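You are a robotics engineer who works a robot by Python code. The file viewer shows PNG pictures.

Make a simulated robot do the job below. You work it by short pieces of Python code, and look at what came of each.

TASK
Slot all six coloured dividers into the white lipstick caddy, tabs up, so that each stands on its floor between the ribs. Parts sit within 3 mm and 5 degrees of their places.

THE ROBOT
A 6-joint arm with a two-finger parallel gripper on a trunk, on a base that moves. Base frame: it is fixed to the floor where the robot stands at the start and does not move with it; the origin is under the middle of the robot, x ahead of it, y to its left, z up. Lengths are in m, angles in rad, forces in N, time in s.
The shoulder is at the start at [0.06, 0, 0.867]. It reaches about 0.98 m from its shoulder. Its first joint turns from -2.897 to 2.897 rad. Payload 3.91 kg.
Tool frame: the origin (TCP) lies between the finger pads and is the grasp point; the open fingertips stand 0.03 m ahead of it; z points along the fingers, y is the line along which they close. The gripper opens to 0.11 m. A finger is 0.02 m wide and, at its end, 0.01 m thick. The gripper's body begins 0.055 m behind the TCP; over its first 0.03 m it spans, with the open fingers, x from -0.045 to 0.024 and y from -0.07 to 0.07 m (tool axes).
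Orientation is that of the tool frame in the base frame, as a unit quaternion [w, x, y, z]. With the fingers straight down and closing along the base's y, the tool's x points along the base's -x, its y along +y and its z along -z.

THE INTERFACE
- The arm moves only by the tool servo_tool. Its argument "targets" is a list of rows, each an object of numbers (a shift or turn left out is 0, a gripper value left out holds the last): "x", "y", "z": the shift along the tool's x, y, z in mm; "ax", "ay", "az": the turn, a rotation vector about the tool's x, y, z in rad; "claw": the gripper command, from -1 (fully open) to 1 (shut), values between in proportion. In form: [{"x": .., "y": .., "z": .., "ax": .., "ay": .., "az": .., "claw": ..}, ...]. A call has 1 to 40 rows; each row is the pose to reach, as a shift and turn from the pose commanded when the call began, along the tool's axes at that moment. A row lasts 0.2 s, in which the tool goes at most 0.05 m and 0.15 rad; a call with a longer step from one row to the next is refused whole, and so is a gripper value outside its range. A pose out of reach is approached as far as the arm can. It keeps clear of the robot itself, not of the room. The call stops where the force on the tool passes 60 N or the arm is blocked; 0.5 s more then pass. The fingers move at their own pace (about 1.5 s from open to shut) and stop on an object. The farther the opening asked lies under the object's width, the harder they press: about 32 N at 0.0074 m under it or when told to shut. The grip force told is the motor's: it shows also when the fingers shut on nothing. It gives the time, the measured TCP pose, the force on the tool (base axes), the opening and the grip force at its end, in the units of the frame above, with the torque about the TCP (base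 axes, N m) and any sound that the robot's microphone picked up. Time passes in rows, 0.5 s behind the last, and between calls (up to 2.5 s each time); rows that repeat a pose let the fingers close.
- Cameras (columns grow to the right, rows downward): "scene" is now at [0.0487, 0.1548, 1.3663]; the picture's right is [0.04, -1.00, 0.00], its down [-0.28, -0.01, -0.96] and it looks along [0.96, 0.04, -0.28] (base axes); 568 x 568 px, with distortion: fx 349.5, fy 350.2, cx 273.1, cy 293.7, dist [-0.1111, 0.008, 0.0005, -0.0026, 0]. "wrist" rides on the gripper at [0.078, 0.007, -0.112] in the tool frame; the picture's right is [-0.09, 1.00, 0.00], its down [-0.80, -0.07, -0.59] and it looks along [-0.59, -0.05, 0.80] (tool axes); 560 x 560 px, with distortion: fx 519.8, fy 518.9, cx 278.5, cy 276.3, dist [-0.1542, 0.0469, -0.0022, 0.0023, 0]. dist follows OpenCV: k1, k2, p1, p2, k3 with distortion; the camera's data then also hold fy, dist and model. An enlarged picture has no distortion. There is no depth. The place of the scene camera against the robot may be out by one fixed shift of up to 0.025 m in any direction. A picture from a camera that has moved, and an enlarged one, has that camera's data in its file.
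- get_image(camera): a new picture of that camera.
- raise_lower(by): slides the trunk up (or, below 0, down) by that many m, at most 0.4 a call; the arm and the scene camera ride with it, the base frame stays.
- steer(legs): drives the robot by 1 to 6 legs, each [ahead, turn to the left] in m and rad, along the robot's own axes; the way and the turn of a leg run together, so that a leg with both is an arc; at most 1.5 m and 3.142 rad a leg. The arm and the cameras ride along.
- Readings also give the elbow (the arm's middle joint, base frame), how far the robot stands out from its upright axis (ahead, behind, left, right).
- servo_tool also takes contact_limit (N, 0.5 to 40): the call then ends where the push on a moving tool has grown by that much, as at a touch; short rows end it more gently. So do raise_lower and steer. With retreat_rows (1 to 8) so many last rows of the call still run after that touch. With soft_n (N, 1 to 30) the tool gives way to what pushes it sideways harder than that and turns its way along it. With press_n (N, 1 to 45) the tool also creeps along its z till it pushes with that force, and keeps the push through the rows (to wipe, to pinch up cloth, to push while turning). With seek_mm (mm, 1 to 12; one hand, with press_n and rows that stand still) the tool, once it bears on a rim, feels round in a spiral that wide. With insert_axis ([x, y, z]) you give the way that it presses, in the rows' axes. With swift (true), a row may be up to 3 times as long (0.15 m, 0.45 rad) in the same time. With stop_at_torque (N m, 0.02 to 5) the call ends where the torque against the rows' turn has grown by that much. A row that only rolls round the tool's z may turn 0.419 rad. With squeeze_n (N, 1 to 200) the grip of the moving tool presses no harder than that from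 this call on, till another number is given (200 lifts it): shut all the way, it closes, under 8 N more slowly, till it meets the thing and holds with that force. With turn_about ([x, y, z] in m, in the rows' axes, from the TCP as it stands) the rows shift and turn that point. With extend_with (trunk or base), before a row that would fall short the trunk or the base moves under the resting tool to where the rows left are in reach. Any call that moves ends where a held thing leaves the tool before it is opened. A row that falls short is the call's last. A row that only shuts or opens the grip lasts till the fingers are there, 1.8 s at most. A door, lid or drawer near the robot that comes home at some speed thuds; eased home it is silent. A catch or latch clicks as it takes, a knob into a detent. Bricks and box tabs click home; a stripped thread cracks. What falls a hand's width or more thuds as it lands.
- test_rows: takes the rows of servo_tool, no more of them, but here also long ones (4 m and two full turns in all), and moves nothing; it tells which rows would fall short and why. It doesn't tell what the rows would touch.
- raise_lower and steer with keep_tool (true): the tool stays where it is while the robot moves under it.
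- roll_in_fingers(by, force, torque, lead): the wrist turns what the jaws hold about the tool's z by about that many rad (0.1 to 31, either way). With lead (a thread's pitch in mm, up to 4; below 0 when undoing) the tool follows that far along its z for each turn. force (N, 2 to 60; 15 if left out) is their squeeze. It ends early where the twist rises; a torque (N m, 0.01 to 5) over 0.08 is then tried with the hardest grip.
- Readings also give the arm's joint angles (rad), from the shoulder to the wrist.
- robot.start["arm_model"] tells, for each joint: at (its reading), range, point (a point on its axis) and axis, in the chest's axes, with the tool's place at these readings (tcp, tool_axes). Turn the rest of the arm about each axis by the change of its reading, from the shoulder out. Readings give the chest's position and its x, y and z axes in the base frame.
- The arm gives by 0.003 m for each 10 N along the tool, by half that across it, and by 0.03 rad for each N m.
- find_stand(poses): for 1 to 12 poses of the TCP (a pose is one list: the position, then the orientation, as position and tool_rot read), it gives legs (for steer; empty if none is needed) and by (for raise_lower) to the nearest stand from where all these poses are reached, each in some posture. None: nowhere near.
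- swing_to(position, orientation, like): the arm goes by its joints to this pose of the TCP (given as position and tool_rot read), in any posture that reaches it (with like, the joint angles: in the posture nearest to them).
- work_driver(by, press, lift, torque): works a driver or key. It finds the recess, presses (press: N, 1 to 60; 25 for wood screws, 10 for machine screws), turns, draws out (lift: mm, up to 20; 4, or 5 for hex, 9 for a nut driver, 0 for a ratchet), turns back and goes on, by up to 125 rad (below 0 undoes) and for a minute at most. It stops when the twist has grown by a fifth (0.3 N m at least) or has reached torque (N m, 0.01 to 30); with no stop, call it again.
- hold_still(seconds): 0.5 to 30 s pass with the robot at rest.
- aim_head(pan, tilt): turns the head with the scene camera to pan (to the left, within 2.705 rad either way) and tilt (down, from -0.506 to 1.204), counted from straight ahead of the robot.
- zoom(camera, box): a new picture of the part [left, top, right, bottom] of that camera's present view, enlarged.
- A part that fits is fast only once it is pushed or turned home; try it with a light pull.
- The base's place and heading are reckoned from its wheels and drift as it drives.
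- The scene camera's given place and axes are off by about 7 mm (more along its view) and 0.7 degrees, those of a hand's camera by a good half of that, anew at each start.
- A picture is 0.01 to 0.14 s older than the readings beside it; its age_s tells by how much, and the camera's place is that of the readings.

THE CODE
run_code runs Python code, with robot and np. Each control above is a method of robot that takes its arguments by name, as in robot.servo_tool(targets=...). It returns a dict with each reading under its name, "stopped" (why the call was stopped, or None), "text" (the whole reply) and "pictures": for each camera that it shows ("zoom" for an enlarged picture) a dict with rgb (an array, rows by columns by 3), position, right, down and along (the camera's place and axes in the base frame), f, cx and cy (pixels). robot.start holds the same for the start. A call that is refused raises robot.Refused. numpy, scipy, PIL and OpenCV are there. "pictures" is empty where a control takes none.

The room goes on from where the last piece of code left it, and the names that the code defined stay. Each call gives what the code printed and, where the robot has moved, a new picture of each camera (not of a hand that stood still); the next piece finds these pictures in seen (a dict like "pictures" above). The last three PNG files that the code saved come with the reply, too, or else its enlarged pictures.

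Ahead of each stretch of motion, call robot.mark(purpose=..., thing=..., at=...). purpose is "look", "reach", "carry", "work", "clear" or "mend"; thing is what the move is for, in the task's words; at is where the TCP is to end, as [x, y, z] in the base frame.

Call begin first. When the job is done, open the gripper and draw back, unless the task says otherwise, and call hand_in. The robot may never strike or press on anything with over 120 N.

Request:
begin()

```text
The code runs in /workdir/runs/start0.
t: 0.0
position: [0.3574, 0.3614, 1.0322]
tool_rot: [0.0, 0.0, 1.0, 0.0]
ft_force: [0.4, 0.2, 0.0]
wrist_torque: [-0.03, 0.05, 0.01]
opening: 0.1099
grasp_force: 0.2
joint angles: [-0.883, 0.147, 0.0, 1.581, 0.0, 1.414, 0.883]
elbow: [0.1224, 0.0736, 1.2555]
trunk travel left (down, up): [-0.292, 0.318]
robot x, y, heading: [0.0011, 0.0013, 0.001]
stands out: [0.412, 0.26, 0.431, 0.263]
chest position: [-0.0006, 0.0003, 0.8674]
chest axes: [[1.0, -0.0001, 0.0], [0.0001, 1.0, -0.0001], [0.0, 0.0001, 1.0]]
head pan, tilt: [0.038, 0.286]
at 0 s; pictures: scene, wrist
```

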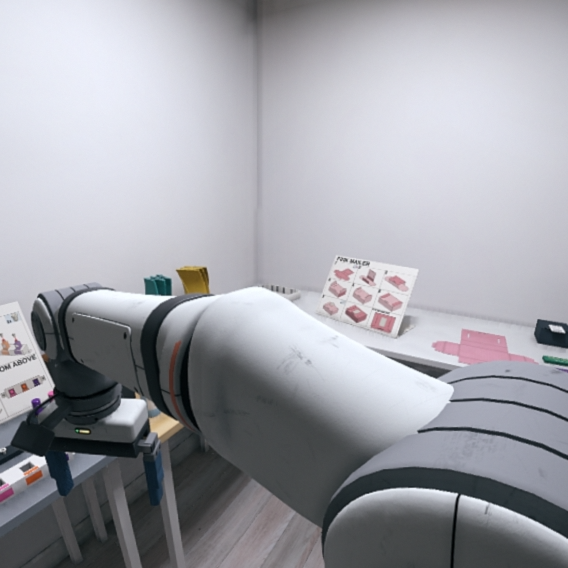

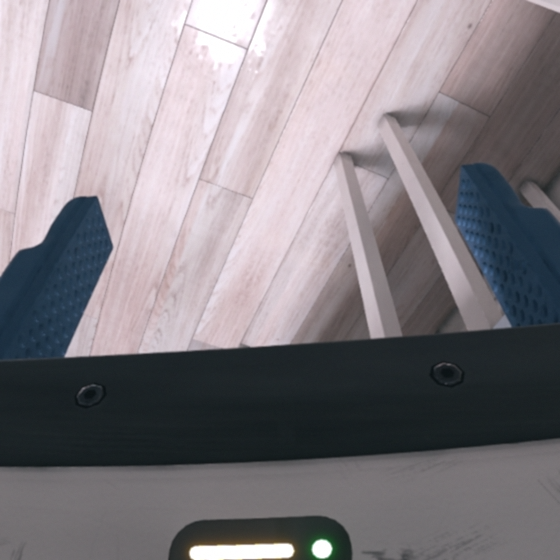

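```python
print({k:v for k,v in robot.start.items() if k not in ('pictures',)})
for k,v in robot.start['pictures'].items(): print(k,{a:b for a,b in v.items() if a!='rgb'})
r=robot.zoom(camera='scene',box=[0,230,300,530])
```

```text
{'stopped': None, 'text': 't: 0.0\nposition: [0.3574, 0.3614, 1.0322]\ntool_rot: [0.0, 0.0, 1.0, 0.0]\nft_force: [0.4, 0.2, 0.0]\nwrist_torque: [-0.03, 0.05, 0.01]\nopening: 0.1099\ngrasp_force: 0.2\njoint angles: [-0.883, 0.147, 0.0, 1.581, 0.0, 1.414, 0.883]\nelbow: [0.1224, 0.0736, 1.2555]\ntrunk travel left (down, up): [-0.292, 0.318]\nrobot x, y, heading: [0.0011, 0.0013, 0.001]\nstands out: [0.412, 0.26, 0.431, 0.263]\nchest position: [-0.0006, 0.0003, 0.8674]\nchest axes: [[1.0, -0.0001, 0.0], [0.0001, 1.0, -0.0001], [0.0, 0.0001, 1.0]]\nhead pan, tilt: [0.038, 0.286]', 't': 0.0, 'position': [0.3574, 0.3614, 1.0322], 'tool_rot': [0.0, 0.0, 1.0, 0.0], 'ft_force': [0.4, 0.2, 0.0], 'wrist_torque': [-0.03, 0.05, 0.01], 'opening': 0.1099, 'grasp_force': 0.2, 'joint angles': [-0.883, 0.147, 0.0, 1.581, 0.0, 1.414, 0.883], 'elbow': [0.1224, 0.0736, 1.2555], 'trunk travel left (down, up)': [-0.292, 0.318], 'robot x, y, heading': [0.0011, 0.0013, 0.001], 'stands out': [0.412, 0.26, 0.431, 0.263], 'chest position': [-0.0006, 0.0003, 0.8674], 'chest axes': [[1.0, -0.0001, 0.0], [0.0001, 1.0, -0.0001], [0.0, 0.0001, 1.0]], 'head pan, tilt': [0.038, 0.286], 'arm_model': {'at': [-0.88226, 0.14626, 0.0, 1.58092, 0.0, 1.41441, 0.88226], 'range': [[-2.86234, 2.86234], [-1.46608, 2.05949], [0.0, 0.0], [0.03491, 2.56563], [-2.86234, 2.86234], [-2.00713, 2.00713], [-3.00197, 3.00197]], 'point': [[0.06, 0.0, -0.1598], [0.06, -0.0001, 0.0002], [0.0711, 0.0134, 0.1189], [0.1207, 0.0738, 0.3904], [0.1988, 0.1687, 0.4093], [0.3567, 0.3606, 0.3701], [0.3567, 0.3606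, 0.3001]], 'axis': [[0.0, 0.0001, -1.0], [-0.7722, 0.6354, 0.0], [0.0, 0.0, 0.0], [-0.7722, 0.6354, 0.0], [0.6276, 0.7628, -0.1557], [-0.7722, 0.6354, 0.0], [0.0001, 0.0, -1.0]], 'slides': [False, False, False, False, False, False, False], 'tcp': [0.3567, 0.3606, 0.1651], 'tool_axes': [[-1.0, 0.0, -0.0001], [0.0, 1.0, 0.0], [0.0001, 0.0, -1.0]]}}
scene {'position': array([0.0487, 0.1548, 1.3663]), 'right': array([ 3.810e-02, -9.993e-01,  1.000e-04]), 'down': array([-0.2816, -0.0108, -0.9595]), 'along': array([ 0.9588,  0.0366, -0.2818]), 'f': 349.5, 'cx': 273.1, 'cy': 293.7, 'fy': 350.2, 'dist': array([-0.1111,  0.008 ,  0.0005, -0.0026,  0.    ]), 'model': 'radial', 'age_s': 0.039}
wrist {'position': array([0.278 , 0.3691, 1.143 ]), 'right': array([ 0.0882,  0.9961, -0.001 ]), 'down': array([ 0.8012, -0.0704,  0.5943]), 'along': array([ 0.5919, -0.0532, -0.8043]), 'f': 519.8, 'cx': 278.5, 'cy': 276.3, 'fy': 518.9, 'dist': array([-0.1542,  0.0469, -0.0022,  0.0023,  0.    ]), 'model': 'radial', 'age_s': 0.02}
at 0 s; pictures: 002_zoom.png
```

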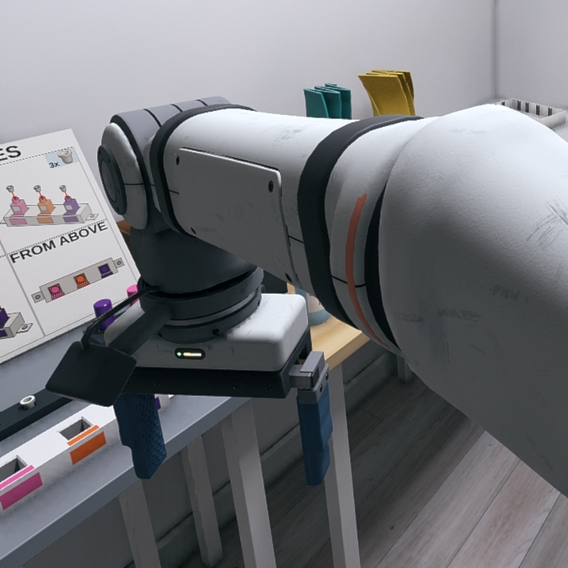

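```python
r=robot.zoom(camera='scene',box=[130,220,310,400])
r=robot.zoom(camera='scene',box=[290,210,568,488])
```

```text
at 0 s; pictures: 003_zoom.png, 004_zoom.png
```

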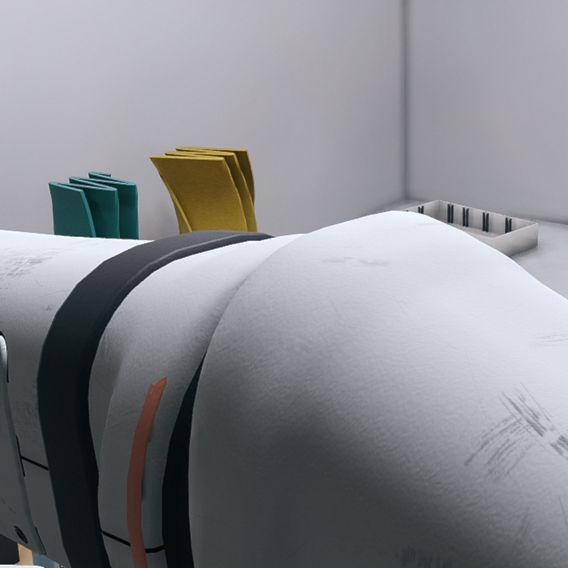

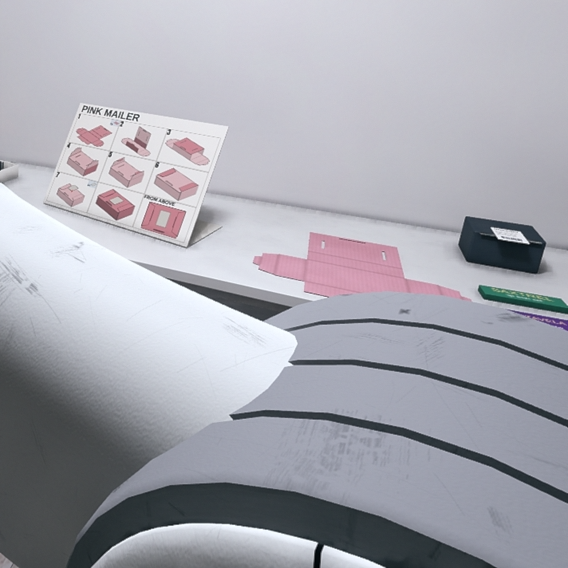

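```python
from PIL import Image
robot.mark(purpose='look',thing='lipstick caddy and dividers',at=[0.3574,0.3614,1.0322])
r=robot.aim_head(pan=1.2,tilt=0.45)
print(r['text']); print(r['pictures'].keys())
p=robot.get_image(camera='scene')['pictures']['scene']; Image.fromarray(p['rgb']).save('a1.png'); P1=p
```

```text
t: 1.8
position: [0.3574, 0.3614, 1.0322]
tool_rot: [0.0, 0.0, 1.0, 0.0]
ft_force: [0.8, -0.3, 0.5]
wrist_torque: [0.0, 0.05, 0.0]
opening: 0.1099
grasp_force: 0.1
joint angles: [-0.883, 0.147, 0.0, 1.581, 0.0, 1.414, 0.883]
elbow: [0.1224, 0.0736, 1.2555]
trunk travel left (down, up): [-0.292, 0.318]
robot x, y, heading: [0.0011, 0.0013, 0.001]
stands out: [0.412, 0.26, 0.431, 0.263]
chest position: [-0.0006, 0.0003, 0.8674]
chest axes: [[1.0, -0.0001, 0.0], [0.0001, 1.0, -0.0001], [0.0, 0.0001, 1.0]]
head pan, tilt: [1.199, 0.45]
dict_keys([])
at 2 s; pictures: scene, wrist, a1.png
```

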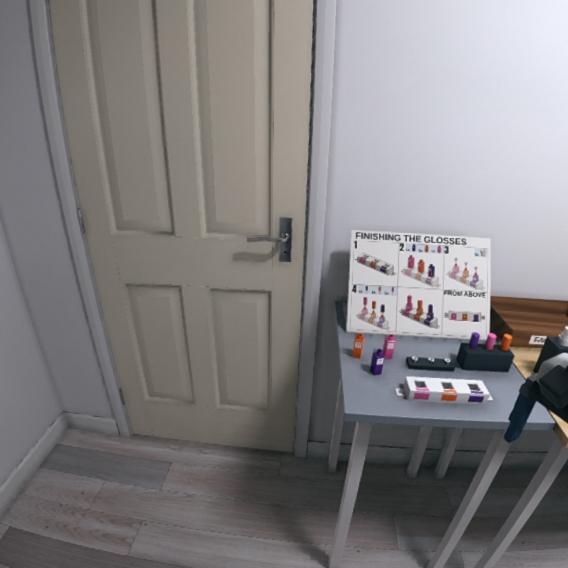

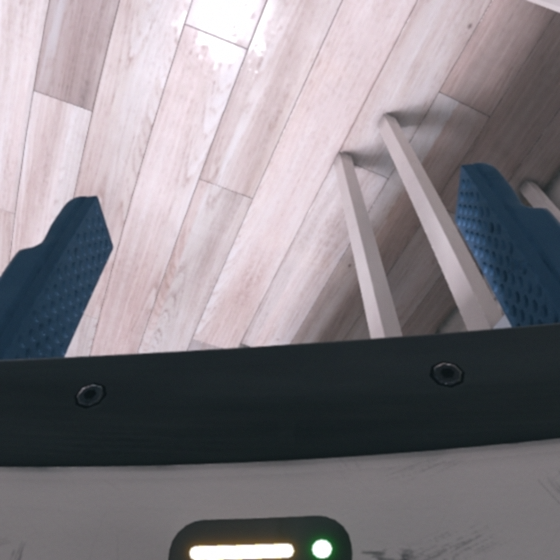

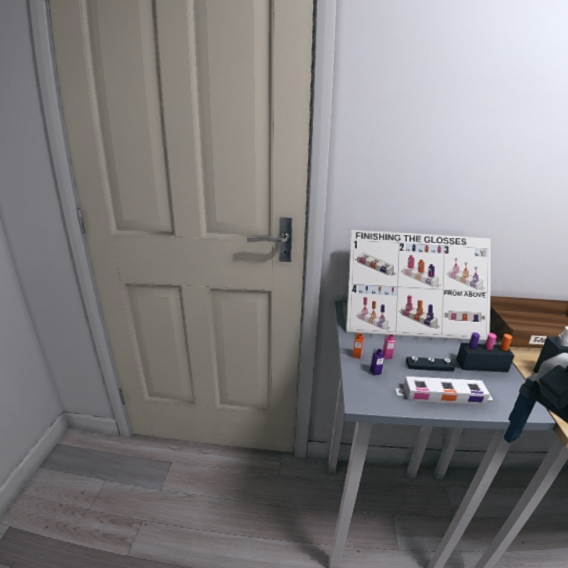

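```python
r=robot.aim_head(pan=-1.1,tilt=0.4)
P2=robot.get_image(camera='scene')['pictures']['scene']
print({a:b for a,b in P2.items() if a!='rgb'})
```

```text
{'position': array([-0.0203,  0.0404,  1.3521]), 'right': array([-8.903e-01, -4.553e-01,  1.000e-04]), 'down': array([-0.1772,  0.3463, -0.9212]), 'along': array([ 0.4194, -0.8202, -0.389 ]), 'f': 349.5, 'cx': 273.1, 'cy': 293.7, 'fy': 350.2, 'dist': array([-0.1111,  0.008 ,  0.0005, -0.0026,  0.    ]), 'model': 'radial', 'age_s': 0.035}
at 4 s; pictures: scene, wrist
```

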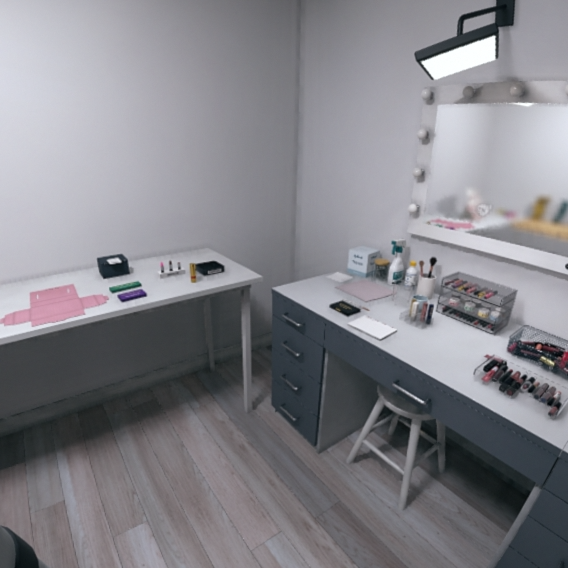

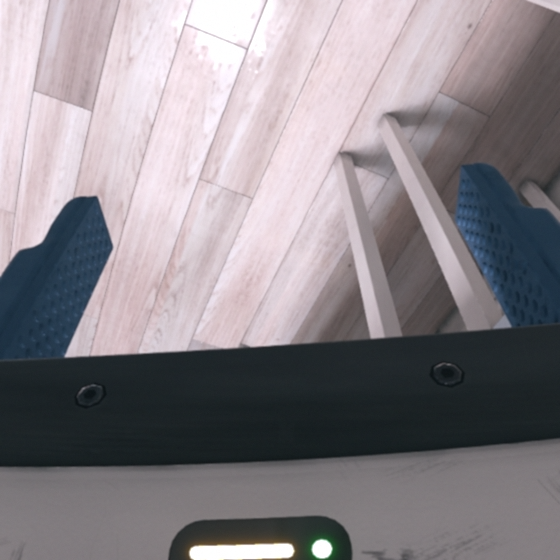

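```python
import cv2
from scipy.spatial.transform import Rotation as Rot
def K_(p): return np.array([[p['f'],0,p['cx']],[0,p.get('fy',p['f']),p['cy']],[0,0,1.]])
def D_(p): return np.array(p['dist'],float) if p.get('dist') is not None else np.zeros(5)
def ray(p,u,v):
    n=cv2.undistortPointsIter(np.array([[[u,v]]],float),K_(p),D_(p),None,None,(3,50,1e-9))[0,0]
    d=n[0]*np.array(p['right'])+n[1]*np.array(p['down'])+np.array(p['along'])
    return np.array(p['position']),d/np.linalg.norm(d)
def onz(p,u,v,z):
    o,d=ray(p,u,v); return o+d*(z-o[2])/d[2]
def proj(p,X):
    X=np.atleast_2d(X)-np.array(p['position'])
    c=np.stack([X@np.array(p['right']),X@np.array(p['down']),X@np.array(p['along'])],1)
    return cv2.projectPoints(c,np.zeros(3),np.zeros(3),K_(p),D_(p))[0][:,0]
def tri(obs):
    A=np.zeros((3,3));b=np.zeros(3)
    for p,u,v in obs:
        o,d=ray(p,u,v);M=np.eye(3)-np.outer(d,d);A+=M;b+=M@o
    return np.linalg.solve(A,b)
np.set_printoptions(precision=4,suppress=True)
P0=robot.start['pictures']['scene']
f=onz(P2,248,411,0);print('leg foot',f)
for z in (0.7,0.75,0.8): print(z,onz(P2,246,286,z),onz(P2,263,277,z),onz(P2,0,340,z),onz(P2,207,248,z))
for z in (0.72,0.76):
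    print('z',z)
    print('caddy',onz(P0,300,298,z),onz(P0,290,302,z))
    print('edge',onz(P0,380,350,z),onz(P0,440,365,z))
    print('gloss table',onz(P1,344,415,z),onz(P1,553,424,z),onz(P1,335,300,z))
    print('wood table',onz(P0,160,440,z),onz(P0,182,425,z))
print(onz(P1,335,567,0),onz(P1,331,470,0), onz(P1,130,435,0), onz(P1,300,457,0))
W0=robot.start['pictures']['wrist']
print(onz(W0,345,155,0),onz(W0,388,117,0),onz(W0,527,185,0))
```

```text
leg foot [ 0.7966 -1.2507  0.    ]
0.7 [ 0.8504 -1.3611  0.7   ] [ 0.8369 -1.516   0.7   ] [ 1.4119 -0.447   0.7   ] [ 1.4673 -1.8542  0.7   ]
0.75 [ 0.7836 -1.2536  0.75  ] [ 0.7712 -1.3966  0.75  ] [ 1.3021 -0.4096  0.75  ] [ 1.3532 -1.7089  0.75  ]
0.8 [ 0.7169 -1.1462  0.8   ] [ 0.7054 -1.2773  0.8   ] [ 1.1923 -0.3722  0.8   ] [ 1.2392 -1.5637  0.8   ]
z 0.72
caddy [2.1583 0.0655 0.72  ] [2.0732 0.1293 0.72  ]
edge [ 1.4122 -0.2519  0.72  ] [ 1.2755 -0.4602  0.72  ]
gloss table [0.3538 0.7795 0.72  ] [0.8174 0.5301 0.72  ] [0.6474 1.3274 0.72  ]
wood table [0.8158 0.4938 0.72  ] [0.8852 0.4515 0.72  ]
z 0.76
caddy [2.0277 0.0711 0.76  ] [1.9479 0.1309 0.76  ]
edge [ 1.3278 -0.2267  0.76  ] [ 1.1996 -0.4221  0.76  ]
gloss table [0.3291 0.7465 0.76  ] [0.7631 0.5131 0.76  ] [0.604  1.2594 0.76  ]
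wood table [0.7684 0.4729 0.76  ] [0.8334 0.4332 0.76  ]
[0.3884 0.7408 0.    ] [0.5712 1.1058 0.    ] [-0.2541  1.6288  0.    ] [0.4739 1.2214 0.    ]
[0.7794 0.4803 0.    ] [0.694  0.5796 0.    ] [0.8913 0.9363 0.    ]
at 4 s; pictures: none, as the robot has not moved
```

```python
S={'r':robot.start}
def q2R(q): return Rot.from_quat([q[1],q[2],q[3],q[0]]).as_matrix()
def R2q(R):
    q=Rot.from_matrix(R).as_quat(); return [float(q[3]),float(q[0]),float(q[1]),float(q[2])]
RD=q2R([0,0,1,0])
def Rz(a): return Rot.from_rotvec([0,0,a]).as_matrix()
def cur(): return np.array(S['r']['position']),q2R(S['r']['tool_rot'])
def claw_for(w): return float(np.clip(1-2*w/0.11,-1,1))
def rows_for(wps,step=0.04,astep=0.13,p0=None,R0=None):
    # wps: list of (pos,R,claw or None[,step])
    if p0 is None: p0,R0=cur()
    rows=[];pa,Ra=p0,R0
    for w in wps:
        pb=np.array(w[0],float);Rb=w[1] if w[1] is not None else Ra
        c=w[2] if len(w)>2 else None
        st=w[3] if len(w)>3 else step
        rv=Rot.from_matrix(Ra.T@Rb).as_rotvec()
        n=max(1,int(np.ceil(max(np.linalg.norm(pb-pa)/st,np.linalg.norm(rv)/astep)-1e-6)))
        for i in range(1,n+1):
            p=pa+(pb-pa)*i/n;R=Ra@Rot.from_rotvec(rv*i/n).as_matrix()
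            d=R0.T@(p-p0)*1000;a=Rot.from_matrix(R0.T@R).as_rotvec()
            row=dict(x=float(d[0]),y=float(d[1]),z=float(d[2]),ax=float(a[0]),ay=float(a[1]),az=float(a[2]))
            if c is not None: row['claw']=float(c)
            rows.append(row)
        pa,Ra=pb,Rb
    return rows
def rep(r):
    S['r']=r
    print('t',r['t'],'stopped',r['stopped'],'pos',r['position'],'rot',r['tool_rot'],'F',r['ft_force'],'T',r['wrist_torque'],'open',r['opening'],'grip',r['grasp_force'],'base',r['robot x, y, heading'],'j',r['joint angles'])
    for l in r['text'].split('\n'):
        if not any(l.startswith(k) for k in ('t:','position','tool_rot','ft_force','wrist_torque','opening','grasp_force','joint angles','elbow','trunk','robot x','stands out','chest','head pan')): print('  |',l)
    return r
def go(wps,step=0.04,astep=0.13,**kw):
    return rep(robot.servo_tool(targets=rows_for(wps,step,astep),**kw))
wps=[([0.47,0.12,1.04],Rz(-0.2)@RD),([0.47,-0.08,1.05],Rz(-0.4)@RD),([0.41,-0.24,1.05],Rz(-0.6)@RD)]
print(robot.test_rows(targets=rows_for(wps,0.045))['text'])
robot.mark(purpose='look',thing='lipstick caddy and dividers',at=[0.41,-0.24,1.05])
go(wps,0.045)
rep(robot.aim_head(pan=0.1,tilt=0.45));
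```

```text
every row is in reach
t 7.8 stopped None pos [0.4098, -0.242, 1.0513] rot [-0.001, 0.294, 0.956, 0.001] F [0.0, 0.1, 0.7] T [0.01, -0.01, -0.02] open 0.1099 grip 0.1 base [0.0011, 0.0013, 0.001] j [0.606, 0.042, 0.0, 1.656, 0.003, 1.449, -0.01]
  | joints allow a turn about the tool's z of: [2.967, -2.967]
t 9.6 stopped None pos [0.4101, -0.242, 1.0509] rot [0.001, 0.293, 0.956, 0.001] F [0.7, -0.5, -0.6] T [0.02, -0.01, -0.03] open 0.1099 grip 0.0 base [0.0011, 0.0013, 0.001] j [0.604, 0.038, 0.0, 1.66, 0.002, 1.442, -0.009]
at 10 s; pictures: scene, wrist
```

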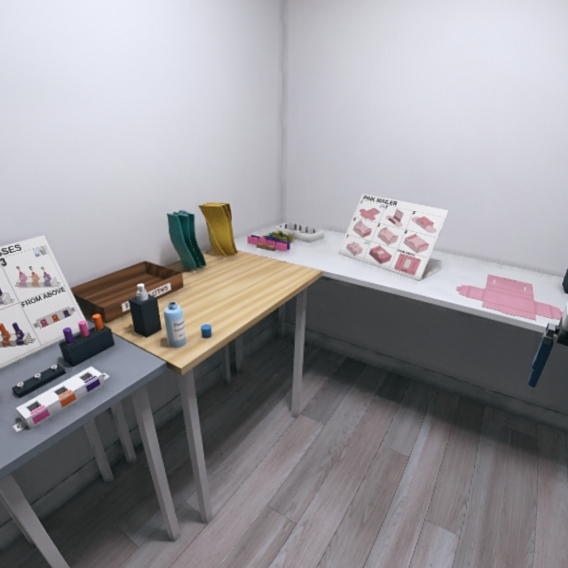

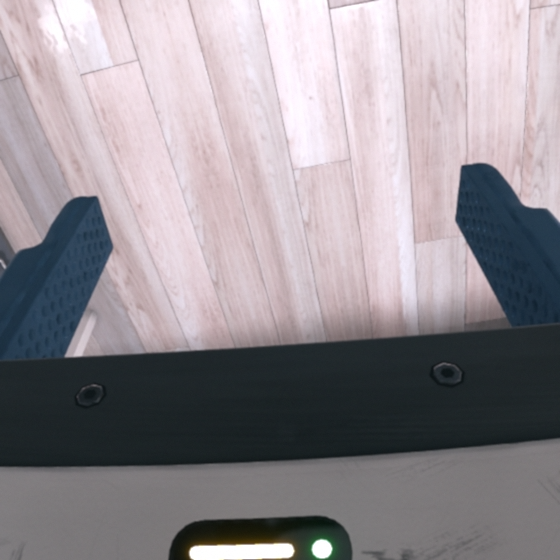

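```python
P3=seen['scene']
Z3=robot.zoom(camera='scene',box=[238,190,333,285])['pictures']['zoom']
Z3b=robot.zoom(camera='scene',box=[160,170,460,470])['pictures']['zoom']
th=np.radians(-28.5);U=np.array([np.cos(th),np.sin(th),0]);V=np.array([-np.sin(th),np.cos(th),0])
def uv(X): return np.array([X@U,X@V,X[2]])
print('legs',uv(onz(P3,296,416,0)),uv(onz(P3,207,521,0)),uv(onz(P3,173,540,0)))
for z in (0.72,0.75,0.78):
    print(z,'wood',uv(onz(P3,182,369,z)),uv(onz(P3,322,271,z)),uv(onz(P3,241,251,z)))
    print('white',uv(onz(P3,325,272,z)),uv(onz(P3,545,327,z)),uv(onz(P3,281,223,z)))
    print('caddy',uv(onz(P3,302,238,z)),'rack',uv(onz(P3,269,248,z)),'card',uv(onz(P3,340,253,z)),uv(onz(P3,421,280,z)))
```

```text
legs [1.1325 0.8164 0.    ] [0.4578 0.8087 0.    ] [0.3273 0.8593 0.    ]
0.72 wood [0.4771 0.8311 0.72  ] [1.3737 0.8418 0.72  ] [1.385  1.3476 0.72  ]
white [1.3705 0.8242 0.72  ] [ 1.3698 -0.0973  0.72  ] [2.0293 1.5026 0.72  ]
caddy [1.7922 1.193  0.72  ] rack [1.5151 1.2492 0.72  ] card [1.6664 0.8801 0.72  ] [1.5396 0.4128 0.72  ]
0.75 wood [0.4524 0.7992 0.75  ] [1.3061 0.8093 0.75  ] [1.3168 1.2909 0.75  ]
white [1.303  0.7926 0.75  ] [ 1.3023 -0.0848  0.75  ] [1.9303 1.4384 0.75  ]
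caddy [1.7045 1.1437 0.75  ] rack [1.4406 1.1972 0.75  ] card [1.5847 0.8457 0.75  ] [1.464  0.4009 0.75  ]
0.78 wood [0.4277 0.7672 0.78  ] [1.2384 0.7768 0.78  ] [1.2486 1.2342 0.78  ]
white [1.2355 0.7609 0.78  ] [ 1.2348 -0.0723  0.78  ] [1.8312 1.3743 0.78  ]
caddy [1.6168 1.0944 0.78  ] rack [1.3662 1.1452 0.78  ] card [1.5031 0.8114 0.78  ] [1.3884 0.3889 0.78  ]
at 10 s; pictures: 015_zoom.png, 016_zoom.png
```

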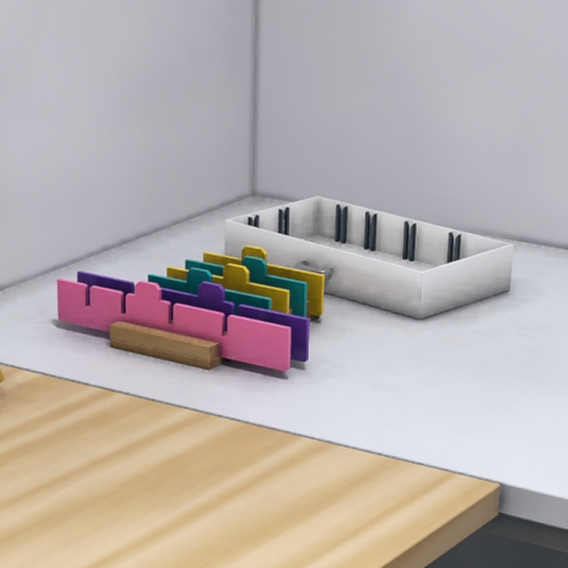

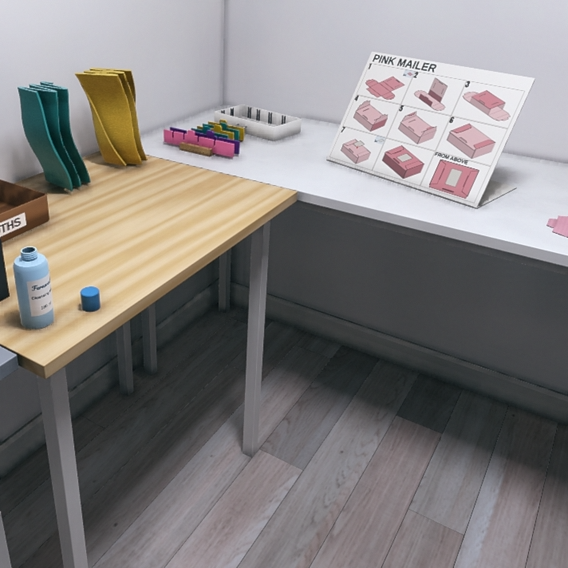

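```python
def xy(u,v,z=0): return U*u+V*v+np.array([0,0,z])
poses=[]
for (u,v,a) in [(1.70,1.14,0),(1.70,1.22,np.pi/2),(1.70,1.06,np.pi/2),(1.44,1.2,0)]:
    for z in (0.83,0.92):
        poses.append([float(t) for t in xy(u,v,z)]+R2q(Rz(th+a)@RD))
r=robot.find_stand(poses=poses);print(r)
am=robot.start['arm_model'];pt=np.array(am['point'])
print(np.linalg.norm(pt[3]-pt[1]),np.linalg.norm(pt[5]-pt[3]),np.linalg.norm(np.array(am['tcp'])-pt[5]))
print(S['r']['text'])
```

```text
{'stopped': None, 'text': 'legs: None\nby: None', 'legs': None, 'by': None, 'pictures': {}}
0.40174835407254633 0.3719708725155775 0.205
t: 9.6
position: [0.4101, -0.242, 1.0509]
tool_rot: [0.001, 0.293, 0.956, 0.001]
ft_force: [0.7, -0.5, -0.6]
wrist_torque: [0.02, -0.01, -0.03]
opening: 0.1099
grasp_force: 0.0
joint angles: [0.604, 0.038, 0.0, 1.66, 0.002, 1.442, -0.009]
elbow: [0.104, -0.0311, 1.2686]
trunk travel left (down, up): [-0.292, 0.318]
robot x, y, heading: [0.0011, 0.0013, 0.001]
stands out: [0.464, 0.26, 0.263, 0.305]
chest position: [-0.0005, 0.0002, 0.8674]
chest axes: [[1.0, 0.0, -0.0001], [0.0, 1.0, 0.0], [0.0001, 0.0, 1.0]]
head pan, tilt: [0.099, 0.449]
at 10 s; pictures: scene, wrist
```

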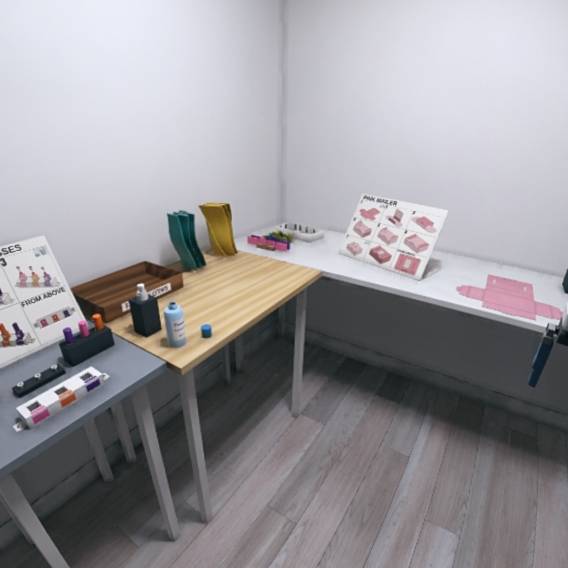

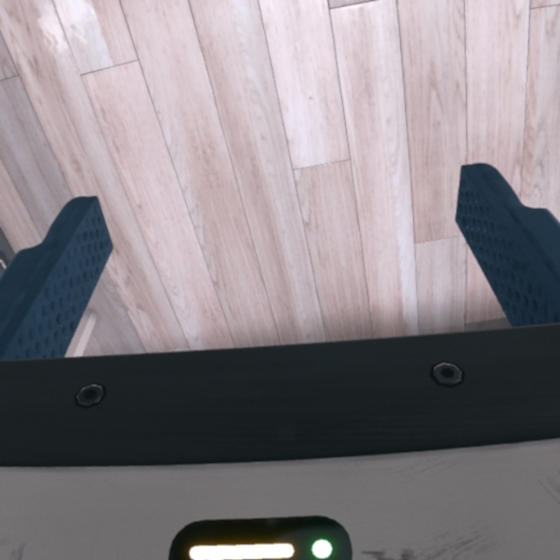

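```python
robot.mark(purpose='reach',thing='dividers in their rack',at=[1.16,-0.32,1.25])
rep(robot.steer(legs=[[0.78,-0.10]]))
P4=robot.get_image(camera='scene')['pictures']['scene']
Image.fromarray(P4['rgb']).save('p4.png')
rep(robot.raise_lower(by=0.2))
print(S['r']['text'])
```

```text
t 14.7 stopped None pos [1.1602, -0.3346, 1.0505] rot [0.0, 0.351, 0.937, 0.0] F [-0.5, -0.1, -1.1] T [0.03, -0.02, 0.02] open 0.1099 grip 0.1 base [0.7793, -0.0442, -0.124] j [0.604, 0.038, 0.0, 1.66, 0.002, 1.443, -0.009]
t 17.5 stopped None pos [1.1609, -0.3335, 1.2499] rot [0.0, 0.351, 0.937, 0.0] F [-0.1, -0.6, 0.8] T [0.0, -0.01, -0.01] open 0.1099 grip 0.1 base [0.7792, -0.0443, -0.123] j [0.604, 0.038, 0.0, 1.663, 0.002, 1.438, -0.009]
t: 17.5
position: [1.1609, -0.3335, 1.2499]
tool_rot: [0.0, 0.351, 0.937, 0.0]
ft_force: [-0.1, -0.6, 0.8]
wrist_torque: [0.0, -0.01, -0.01]
opening: 0.1099
grasp_force: 0.1
joint angles: [0.604, 0.038, 0.0, 1.663, 0.002, 1.438, -0.009]
elbow: [0.8796, -0.0916, 1.4658]
trunk travel left (down, up): [-0.492, 0.118]
robot x, y, heading: [0.7792, -0.0443, -0.123]
stands out: [0.464, 0.26, 0.263, 0.305]
chest position: [0.7832, -0.0461, 1.068]
chest axes: [[0.9927, -0.1208, -0.0002], [0.1208, 0.9927, 0.0], [0.0002, 0.0, 1.0]]
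head pan, tilt: [0.101, 0.449]
at 17 s; pictures: scene, wrist, p4.png
```

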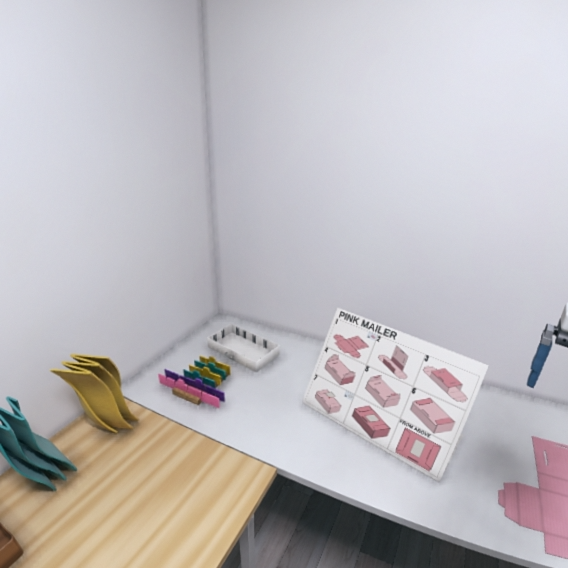

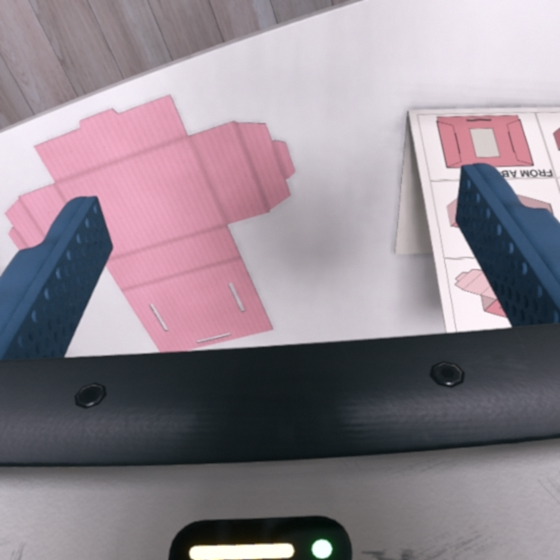

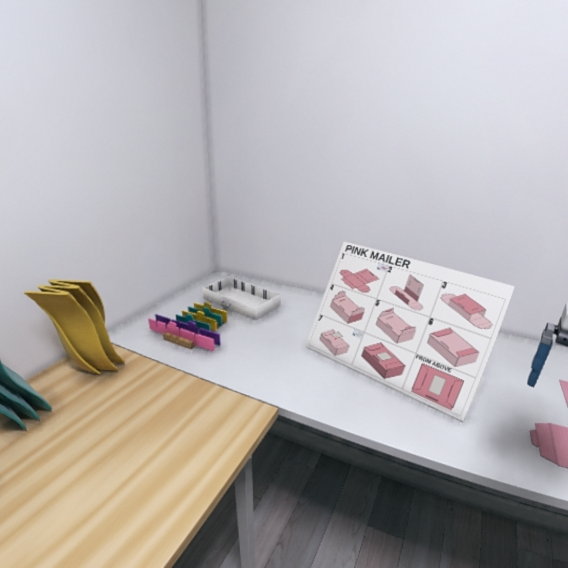

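```python
P5=seen['scene']
Z5=robot.zoom(camera='scene',box=[150,295,290,435])['pictures']['zoom']
for n,o in dict(woodcorner=[(P3,322,271),(P4,279,408),(P5,277,468)],cardBL=[(P3,340,253),(P4,307,346),(P5,303,401)],cardBR=[(P3,421,280),(P4,464,420),(P5,441,479)],cardTL=[(P3,362,194),(P4,344,242),(P5,338,308)],cardTR=[(P3,448,210),(P4,514,286),(P5,489,365)]).items():
    print(n,uv(tri(o)),uv(tri(o[1:])))
```

```text
woodcorner [1.2002 0.7534 0.7978] [1.2004 0.751  0.7987]
cardBL [1.4447 0.7867 0.8014] [1.4459 0.7871 0.8004]
cardBR [1.3356 0.3785 0.802 ] [1.3461 0.3755 0.7924]
cardTL [1.5725 0.746  1.0679] [1.5788 0.7448 1.0664]
cardTR [1.4629 0.343  1.0685] [1.4721 0.34   1.0652]
at 17 s; pictures: 023_zoom.png
```

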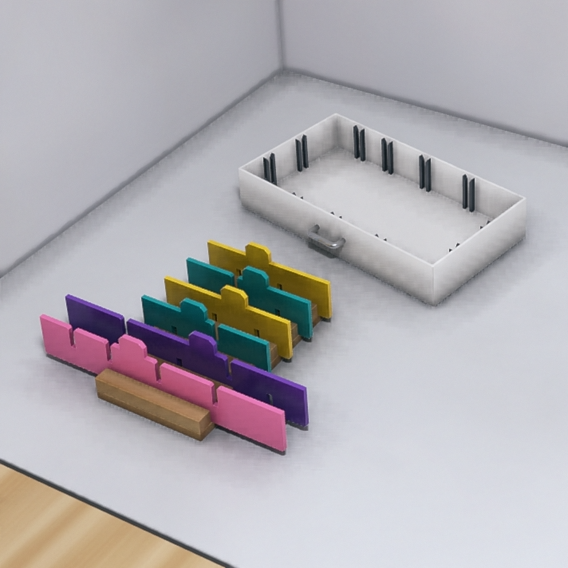

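```python
Z5a=robot.zoom(camera='scene',box=[155,342,235,422])['pictures']['zoom']
Z5b=robot.zoom(camera='scene',box=[204,308,284,388])['pictures']['zoom']
def big(p,name,s=2,box=None):
    im=Image.fromarray(p['rgb'])
    if box: im=im.crop(box)
    im.resize((int(im.width*s),int(im.height*s)),Image.LANCZOS).save(name)
big(Z5a,'z5a.png');big(Z5b,'z5b.png')
for n,o in dict(cFR=[(Z3,421,272),(Z5,434,265)],cBR=[(Z3,513,244),(Z5,526,198)],cBL=[(Z3,320,196),(Z5,336,114)],cFL=[(Z3,225,220),(Z5,239,166)],cFRb=[(Z3,420,319),(Z5,434,304)],pinkL=[(Z3,57,280),(Z5,41,316)],pinkR=[(Z3,291,329),(Z5,285,412)]).items():
    print(n,uv(tri(o)))
```

```text
cFR [1.4997 0.9844 0.8432]
cBR [1.6221 0.9584 0.8443]
cBL [1.6666 1.1904 0.8456]
cFL [1.5499 1.2228 0.8421]
cFRb [1.5021 0.9857 0.8004]
pinkL [1.2994 1.2275 0.8439]
pinkR [1.2998 0.9927 0.8432]
at 17 s; pictures: z5a.png, z5b.png
```

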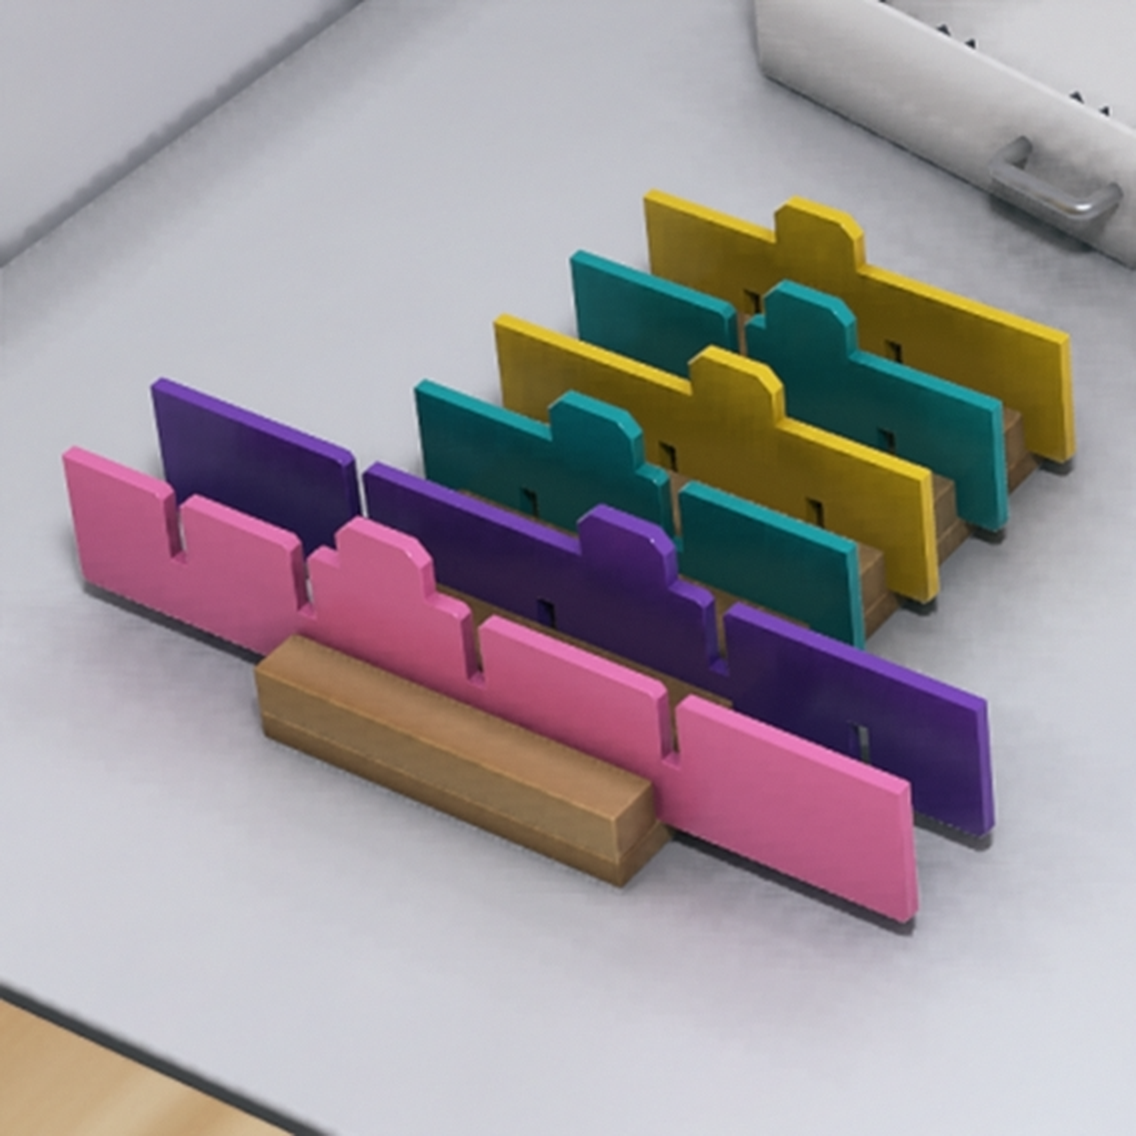

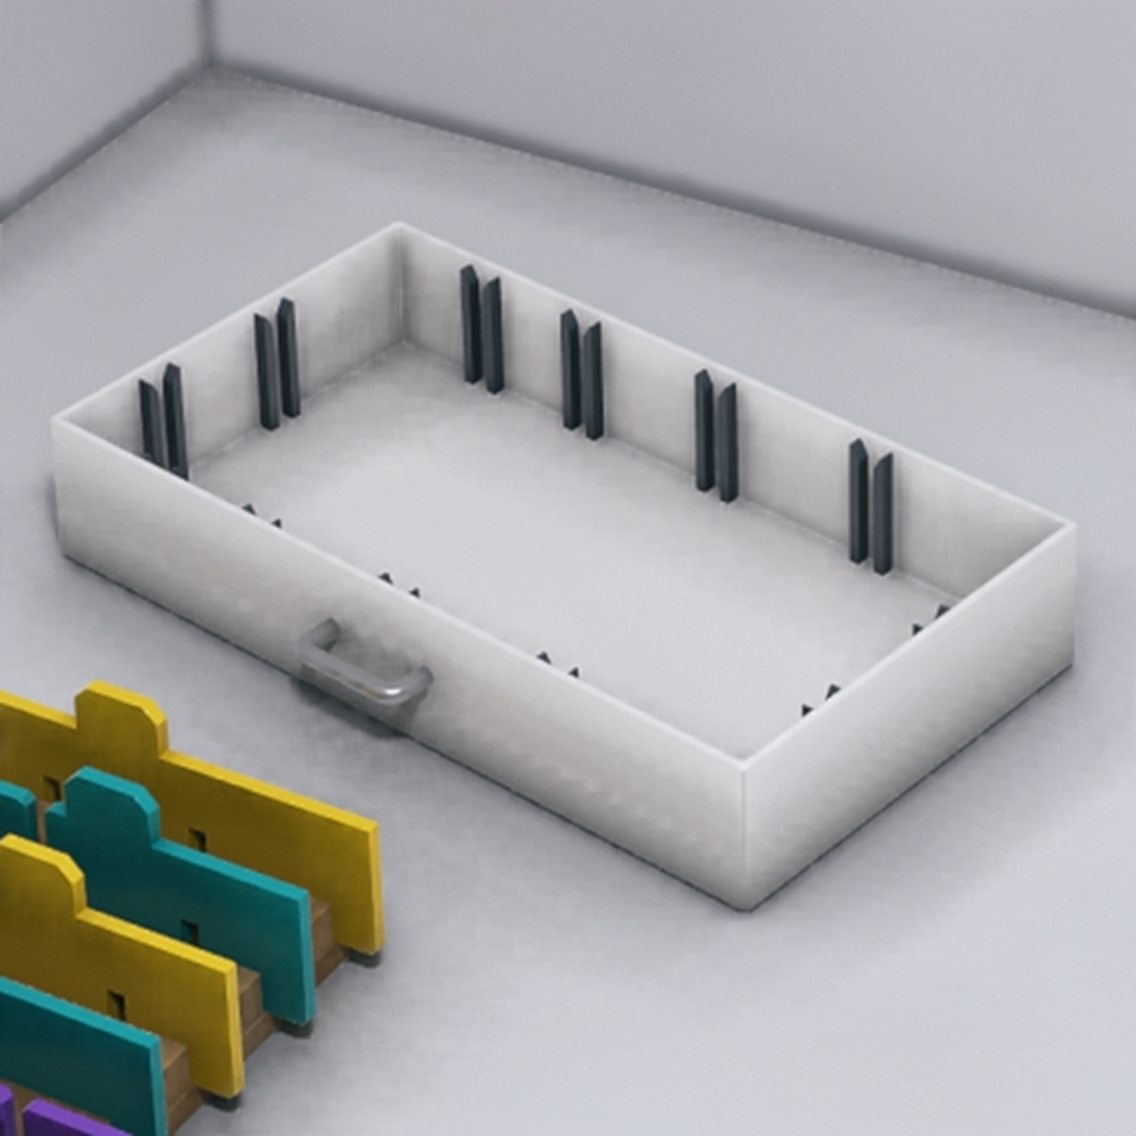

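```python
robot.mark(purpose='look',thing='room for the base at the table corner',at=[1.161,-0.3335,1.25])
rep(robot.aim_head(pan=0.1,tilt=1.2))
P6=robot.get_image(camera='scene')['pictures']['scene'];big(P6,'p6.png')
print({a:b for a,b in P6.items() if a!='rgb'})
poses=[]
for (u,v,a) in [(1.585,1.089,0),(1.60,1.165,np.pi/2),(1.3,1.11,0)]:
    for z in (0.87,):
        poses.append([float(t) for t in xy(u,v,z)]+R2q(Rz(th+a)@RD))
r=robot.find_stand(poses=poses);print(r)
```

```text
t 19.0 stopped None pos [1.1613, -0.3342, 1.2501] rot [0.0, 0.351, 0.937, 0.0] F [1.1, 0.1, 0.2] T [-0.04, 0.01, 0.01] open 0.1099 grip 0.1 base [0.7792, -0.0443, -0.123] j [0.604, 0.038, 0.0, 1.662, 0.002, 1.442, -0.009]
{'position': array([0.7929, 0.1118, 1.4716]), 'right': array([-0.0207, -0.9998,  0.    ]), 'down': array([-0.9317,  0.0193, -0.3627]), 'along': array([ 0.3626, -0.0075, -0.9319]), 'f': 349.5, 'cx': 273.1, 'cy': 293.7, 'fy': 350.2, 'dist': array([-0.1111,  0.008 ,  0.0005, -0.0026,  0.    ]), 'model': 'radial', 'age_s': 0.037}
{'stopped': None, 'text': 'legs: None\nby: None', 'legs': None, 'by': None, 'pictures': {}}
at 19 s; pictures: scene, wrist, p6.png
```

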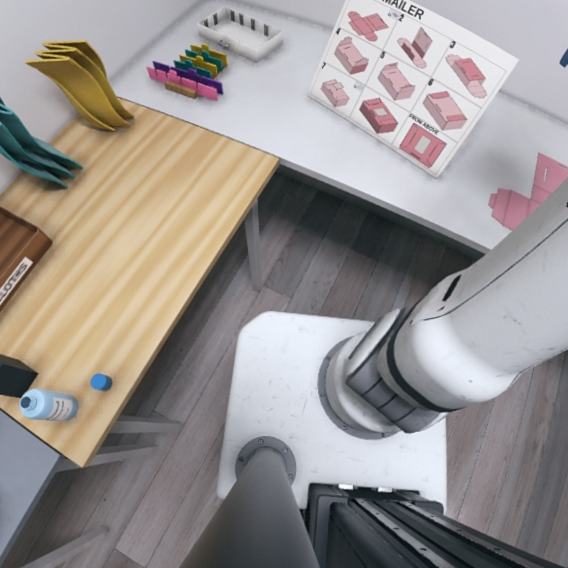

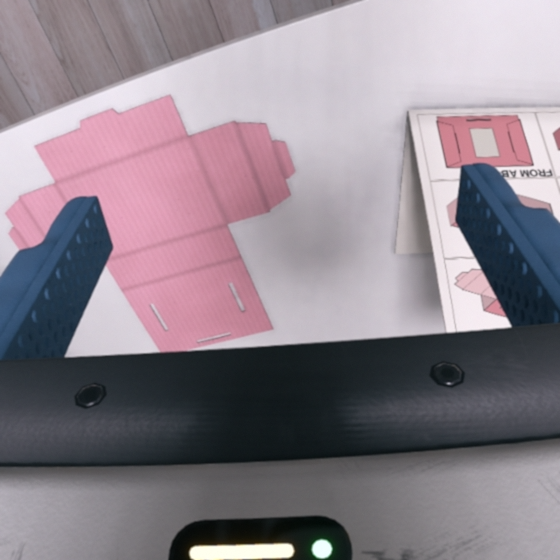

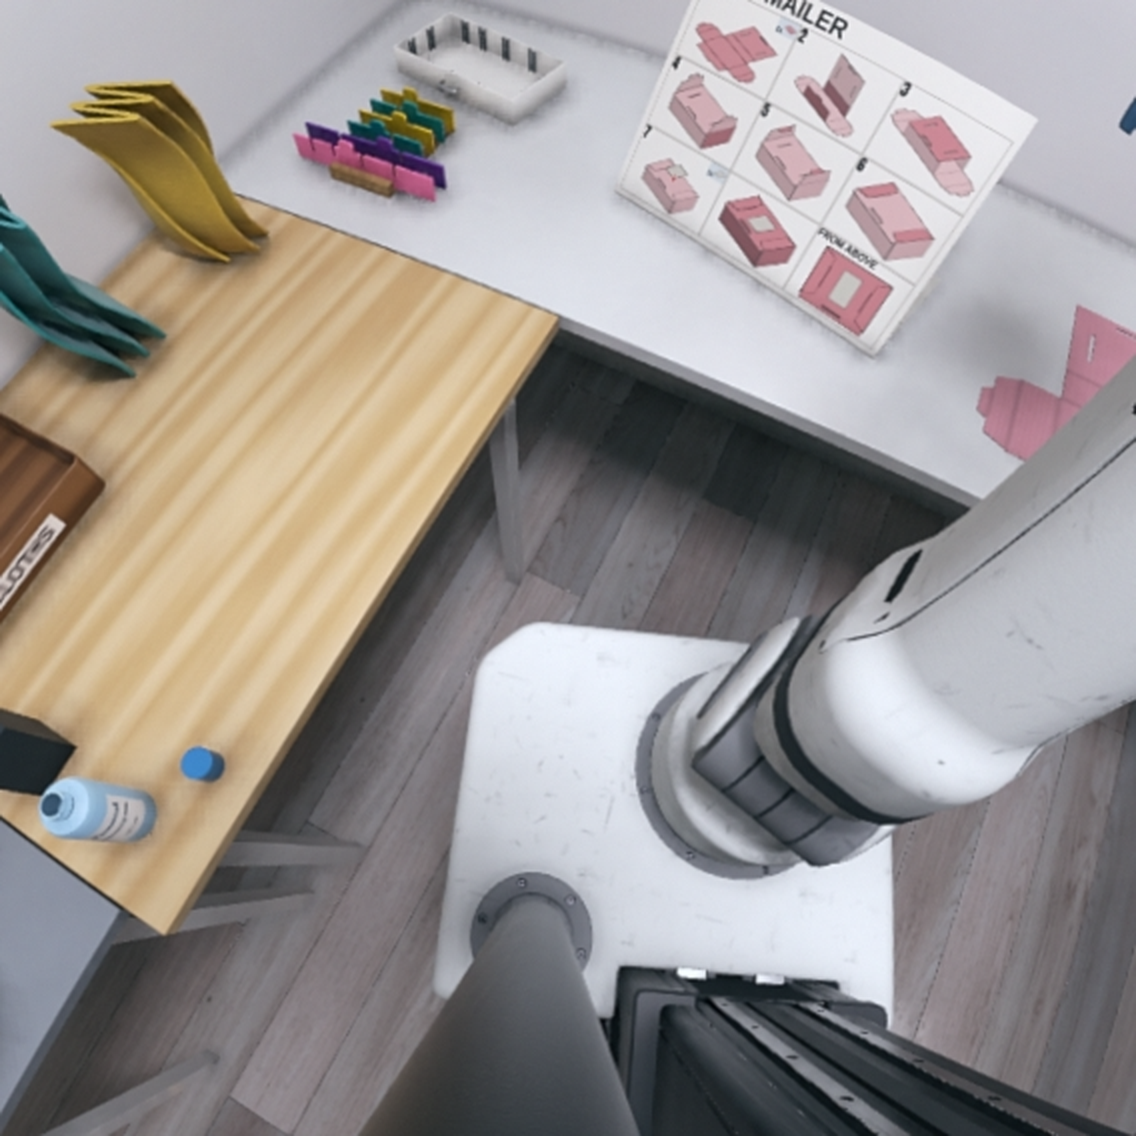

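```python
bx,by,bh=S['r']['robot x, y, heading']
def rob(X,b=None):
    b=b or S['r']['robot x, y, heading']
    return Rz(-b[2])@(X-np.array([b[0],b[1],0]))
zp=0.908
for n,(u,v) in dict(fl1=(527,624),fl2=(481,660),bl=(436,988),fr=(760,642),br=(892,1020),r=(892,840),colL=(618,968),colR=(835,982),flangeL=(637,770),flangeB=(750,878),mastF=(530,873),mastL=(472,930),mastR=(592,930)).items():
    print(n,rob(onz(P6,u/2,v/2,zp)))
print('leg',uv(onz(P6,516/2,584/2,0)),uv(onz(P6,503/2,574/2,0)),uv(onz(P6,526/2,568/2,0)))
print('leg2',uv(onz(P6,362/2,846/2,0)),uv(onz(P6,352/2,864/2,0)))
print('edges',[uv(onz(P6,u/2,v/2,0.8)) for u,v in [(558,317),(165,935),(980,499),(237,195)]])
print('card',[uv(onz(P6,u/2,v/2,0.8)) for u,v in [(615,187),(874,354)]],[uv(onz(P6,u/2,v/2,1.067)) for u,v in [(1036,119)]])
print('wall corner',uv(onz(Z5,284,68,0.8)))
print('cloth',uv(tri([(P4,25,293),(P5,51,370)])),uv(tri([(P4,92,283),(P5,110,358)])),uv(onz(P5,139,420,0.8)))
print('robot',uv(np.array([bx,by,0])),np.degrees(bh-th))
```

```text
fl1 [0.1779 0.1918 0.908 ]
fl2 [0.1427 0.2264 0.908 ]
bl [-0.1076  0.2267  0.908 ]
fr [ 0.1818 -0.0071  0.908 ]
br [-0.1044 -0.1138  0.908 ]
r [ 0.0278 -0.1156  0.908 ]
colL [-0.0802  0.0954  0.908 ]
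colR [-0.0791 -0.0686  0.908 ]
flangeL [0.0658 0.0915 0.908 ]
flangeB [-0.0083 -0.0009  0.908 ]
mastF [-0.0194  0.1673  0.908 ]
mastL [-0.0645  0.2057  0.908 ]
mastR [-0.0554  0.1169  0.908 ]
leg [1.1283 0.8039 0.    ] [1.1362 0.8418 0.    ] [1.1733 0.8022 0.    ]
leg2 [0.4872 0.8125 0.    ] [0.4478 0.812  0.    ]
edges [array([1.2014, 0.7479, 0.8   ]), array([0.4155, 0.7487, 0.8   ]), array([1.201 , 0.2036, 0.8   ]), array([1.207 , 1.2626, 0.8   ])]
card [array([1.4537, 0.7856, 0.8   ]), array([1.34  , 0.3761, 0.8   ])] [array([1.4697, 0.3376, 1.067 ])]
wall corner [1.7884 1.3405 0.8   ]
cloth [1.0092 1.2527 1.0458] [1.1165 1.1699 1.0425] [1.1538 1.1716 0.8   ]
robot [0.7059 0.3329 0.    ] 21.452619119890876
at 19 s; pictures: none, as the robot has not moved
```

```python
zt=0.844
c={n:onz(Z5b,u/2,v/2,zt) for n,(u,v) in dict(FL=(52,418),BL=(399,221),BR=(1077,524),FR=(745,766)).items()}
for n in c: print(n,uv(c[n]))
C=sum(c.values())/4; L=(c['FL']+c['BL']-c['FR']-c['BR'])/2; Wd=(c['BL']+c['BR']-c['FL']-c['FR'])/2
print(uv(C),np.linalg.norm(L),np.linalg.norm(Wd),np.degrees(np.arctan2(uv(L)[1],uv(L)[0])),np.degrees(np.arctan2(uv(Wd)[1],uv(Wd)[0])))
eL=L/np.linalg.norm(L);eW=np.cross(eL,[0,0,1])
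for a,b in [((470,265),(497,277)),((570,310),(598,322)),((704,369),(733,382)),((860,439),(889,453)),((142,380),(173,363)),((258,314),(287,298)),((249,505),(278,519)),((386,573),(415,588)),((544,652),(574,667)),((807,704),(833,685)),((917,624),(942,605))]:
    X=(onz(Z5b,a[0]/2,a[1]/2,zt-0.002)+onz(Z5b,b[0]/2,b[1]/2,zt-0.002))/2-C
    print('rib L,W',X@eL,X@eW)
for n,pts in dict(pink=[(65,455),(178,500),(305,550),(477,618),(673,697),(908,790)],purple=[(152,385),(360,465),(542,536),(720,604),(856,657),(985,706)],teal1=[(415,388),(525,428),(675,484),(853,551)],yel1=[(495,322),(664,380),(812,432),(930,476)],teal2=[(570,258),(740,316),(882,364),(1000,408)],yel2=[(644,196),(748,230),(891,279),(1068,340)]).items():
    X=np.array([uv(onz(Z5a,u/2,v/2,zt)) for u,v in pts]);m=(X[0]+X[-1])/2
    print(n,m,X[:,1]-m[1],X[0,0]-X[-1,0])
```

```text
FL [1.5446 1.2153 0.844 ]
BL [1.6708 1.1904 0.844 ]
BR [1.6238 0.9554 0.844 ]
FR [1.4985 0.9802 0.844 ]
[1.5844 1.0853 0.844 ] 0.2396042720176639 0.128188656533842 78.7951956377492 -11.17611568403512
rib L,W 0.08505222014393195 0.061887711545921015
rib L,W 0.04740275147684433 0.061856972367140196
rib L,W -0.0009443542955671392 0.06208614420359003
rib L,W -0.055072212052545685 0.0618014236496526
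rib L,W 0.1173124002971393 -0.029512995596412916
rib L,W 0.1173213703271622 0.012795409579854408
rib L,W 0.047133270020136994 -0.058351596597665124
rib L,W -0.0014202844889157071 -0.05825135849624149
rib L,W -0.05495067904467732 -0.05806606089852091
rib L,W -0.11368237650461506 -0.029449767570408847
rib L,W -0.11352378272569068 0.012468800247028301
pink [1.2987 1.107  0.844 ] [ 0.1172  0.0831  0.046  -0.0027 -0.0562 -0.1172] 0.0006882796711162875
purple [1.3271 1.1073 0.844 ] [ 0.1173  0.0546  0.0019 -0.0473 -0.0838 -0.1173] 0.0006917402351489521
teal1 [1.3546 1.1069 0.844 ] [ 0.0624  0.0301 -0.0129 -0.0624] 0.00010293944425021628
yel1 [1.3832 1.1066 0.844 ] [ 0.0623  0.013  -0.0292 -0.0623] -0.0008475664307046049
teal2 [1.411  1.1065 0.844 ] [ 0.0626  0.012  -0.0287 -0.0626] -0.00026060507471581396
yel2 [1.4395 1.1065 0.844 ] [ 0.0625  0.0311 -0.0115 -0.0625] -0.00022893159738335278
at 19 s; pictures: none, as the robot has not moved
```

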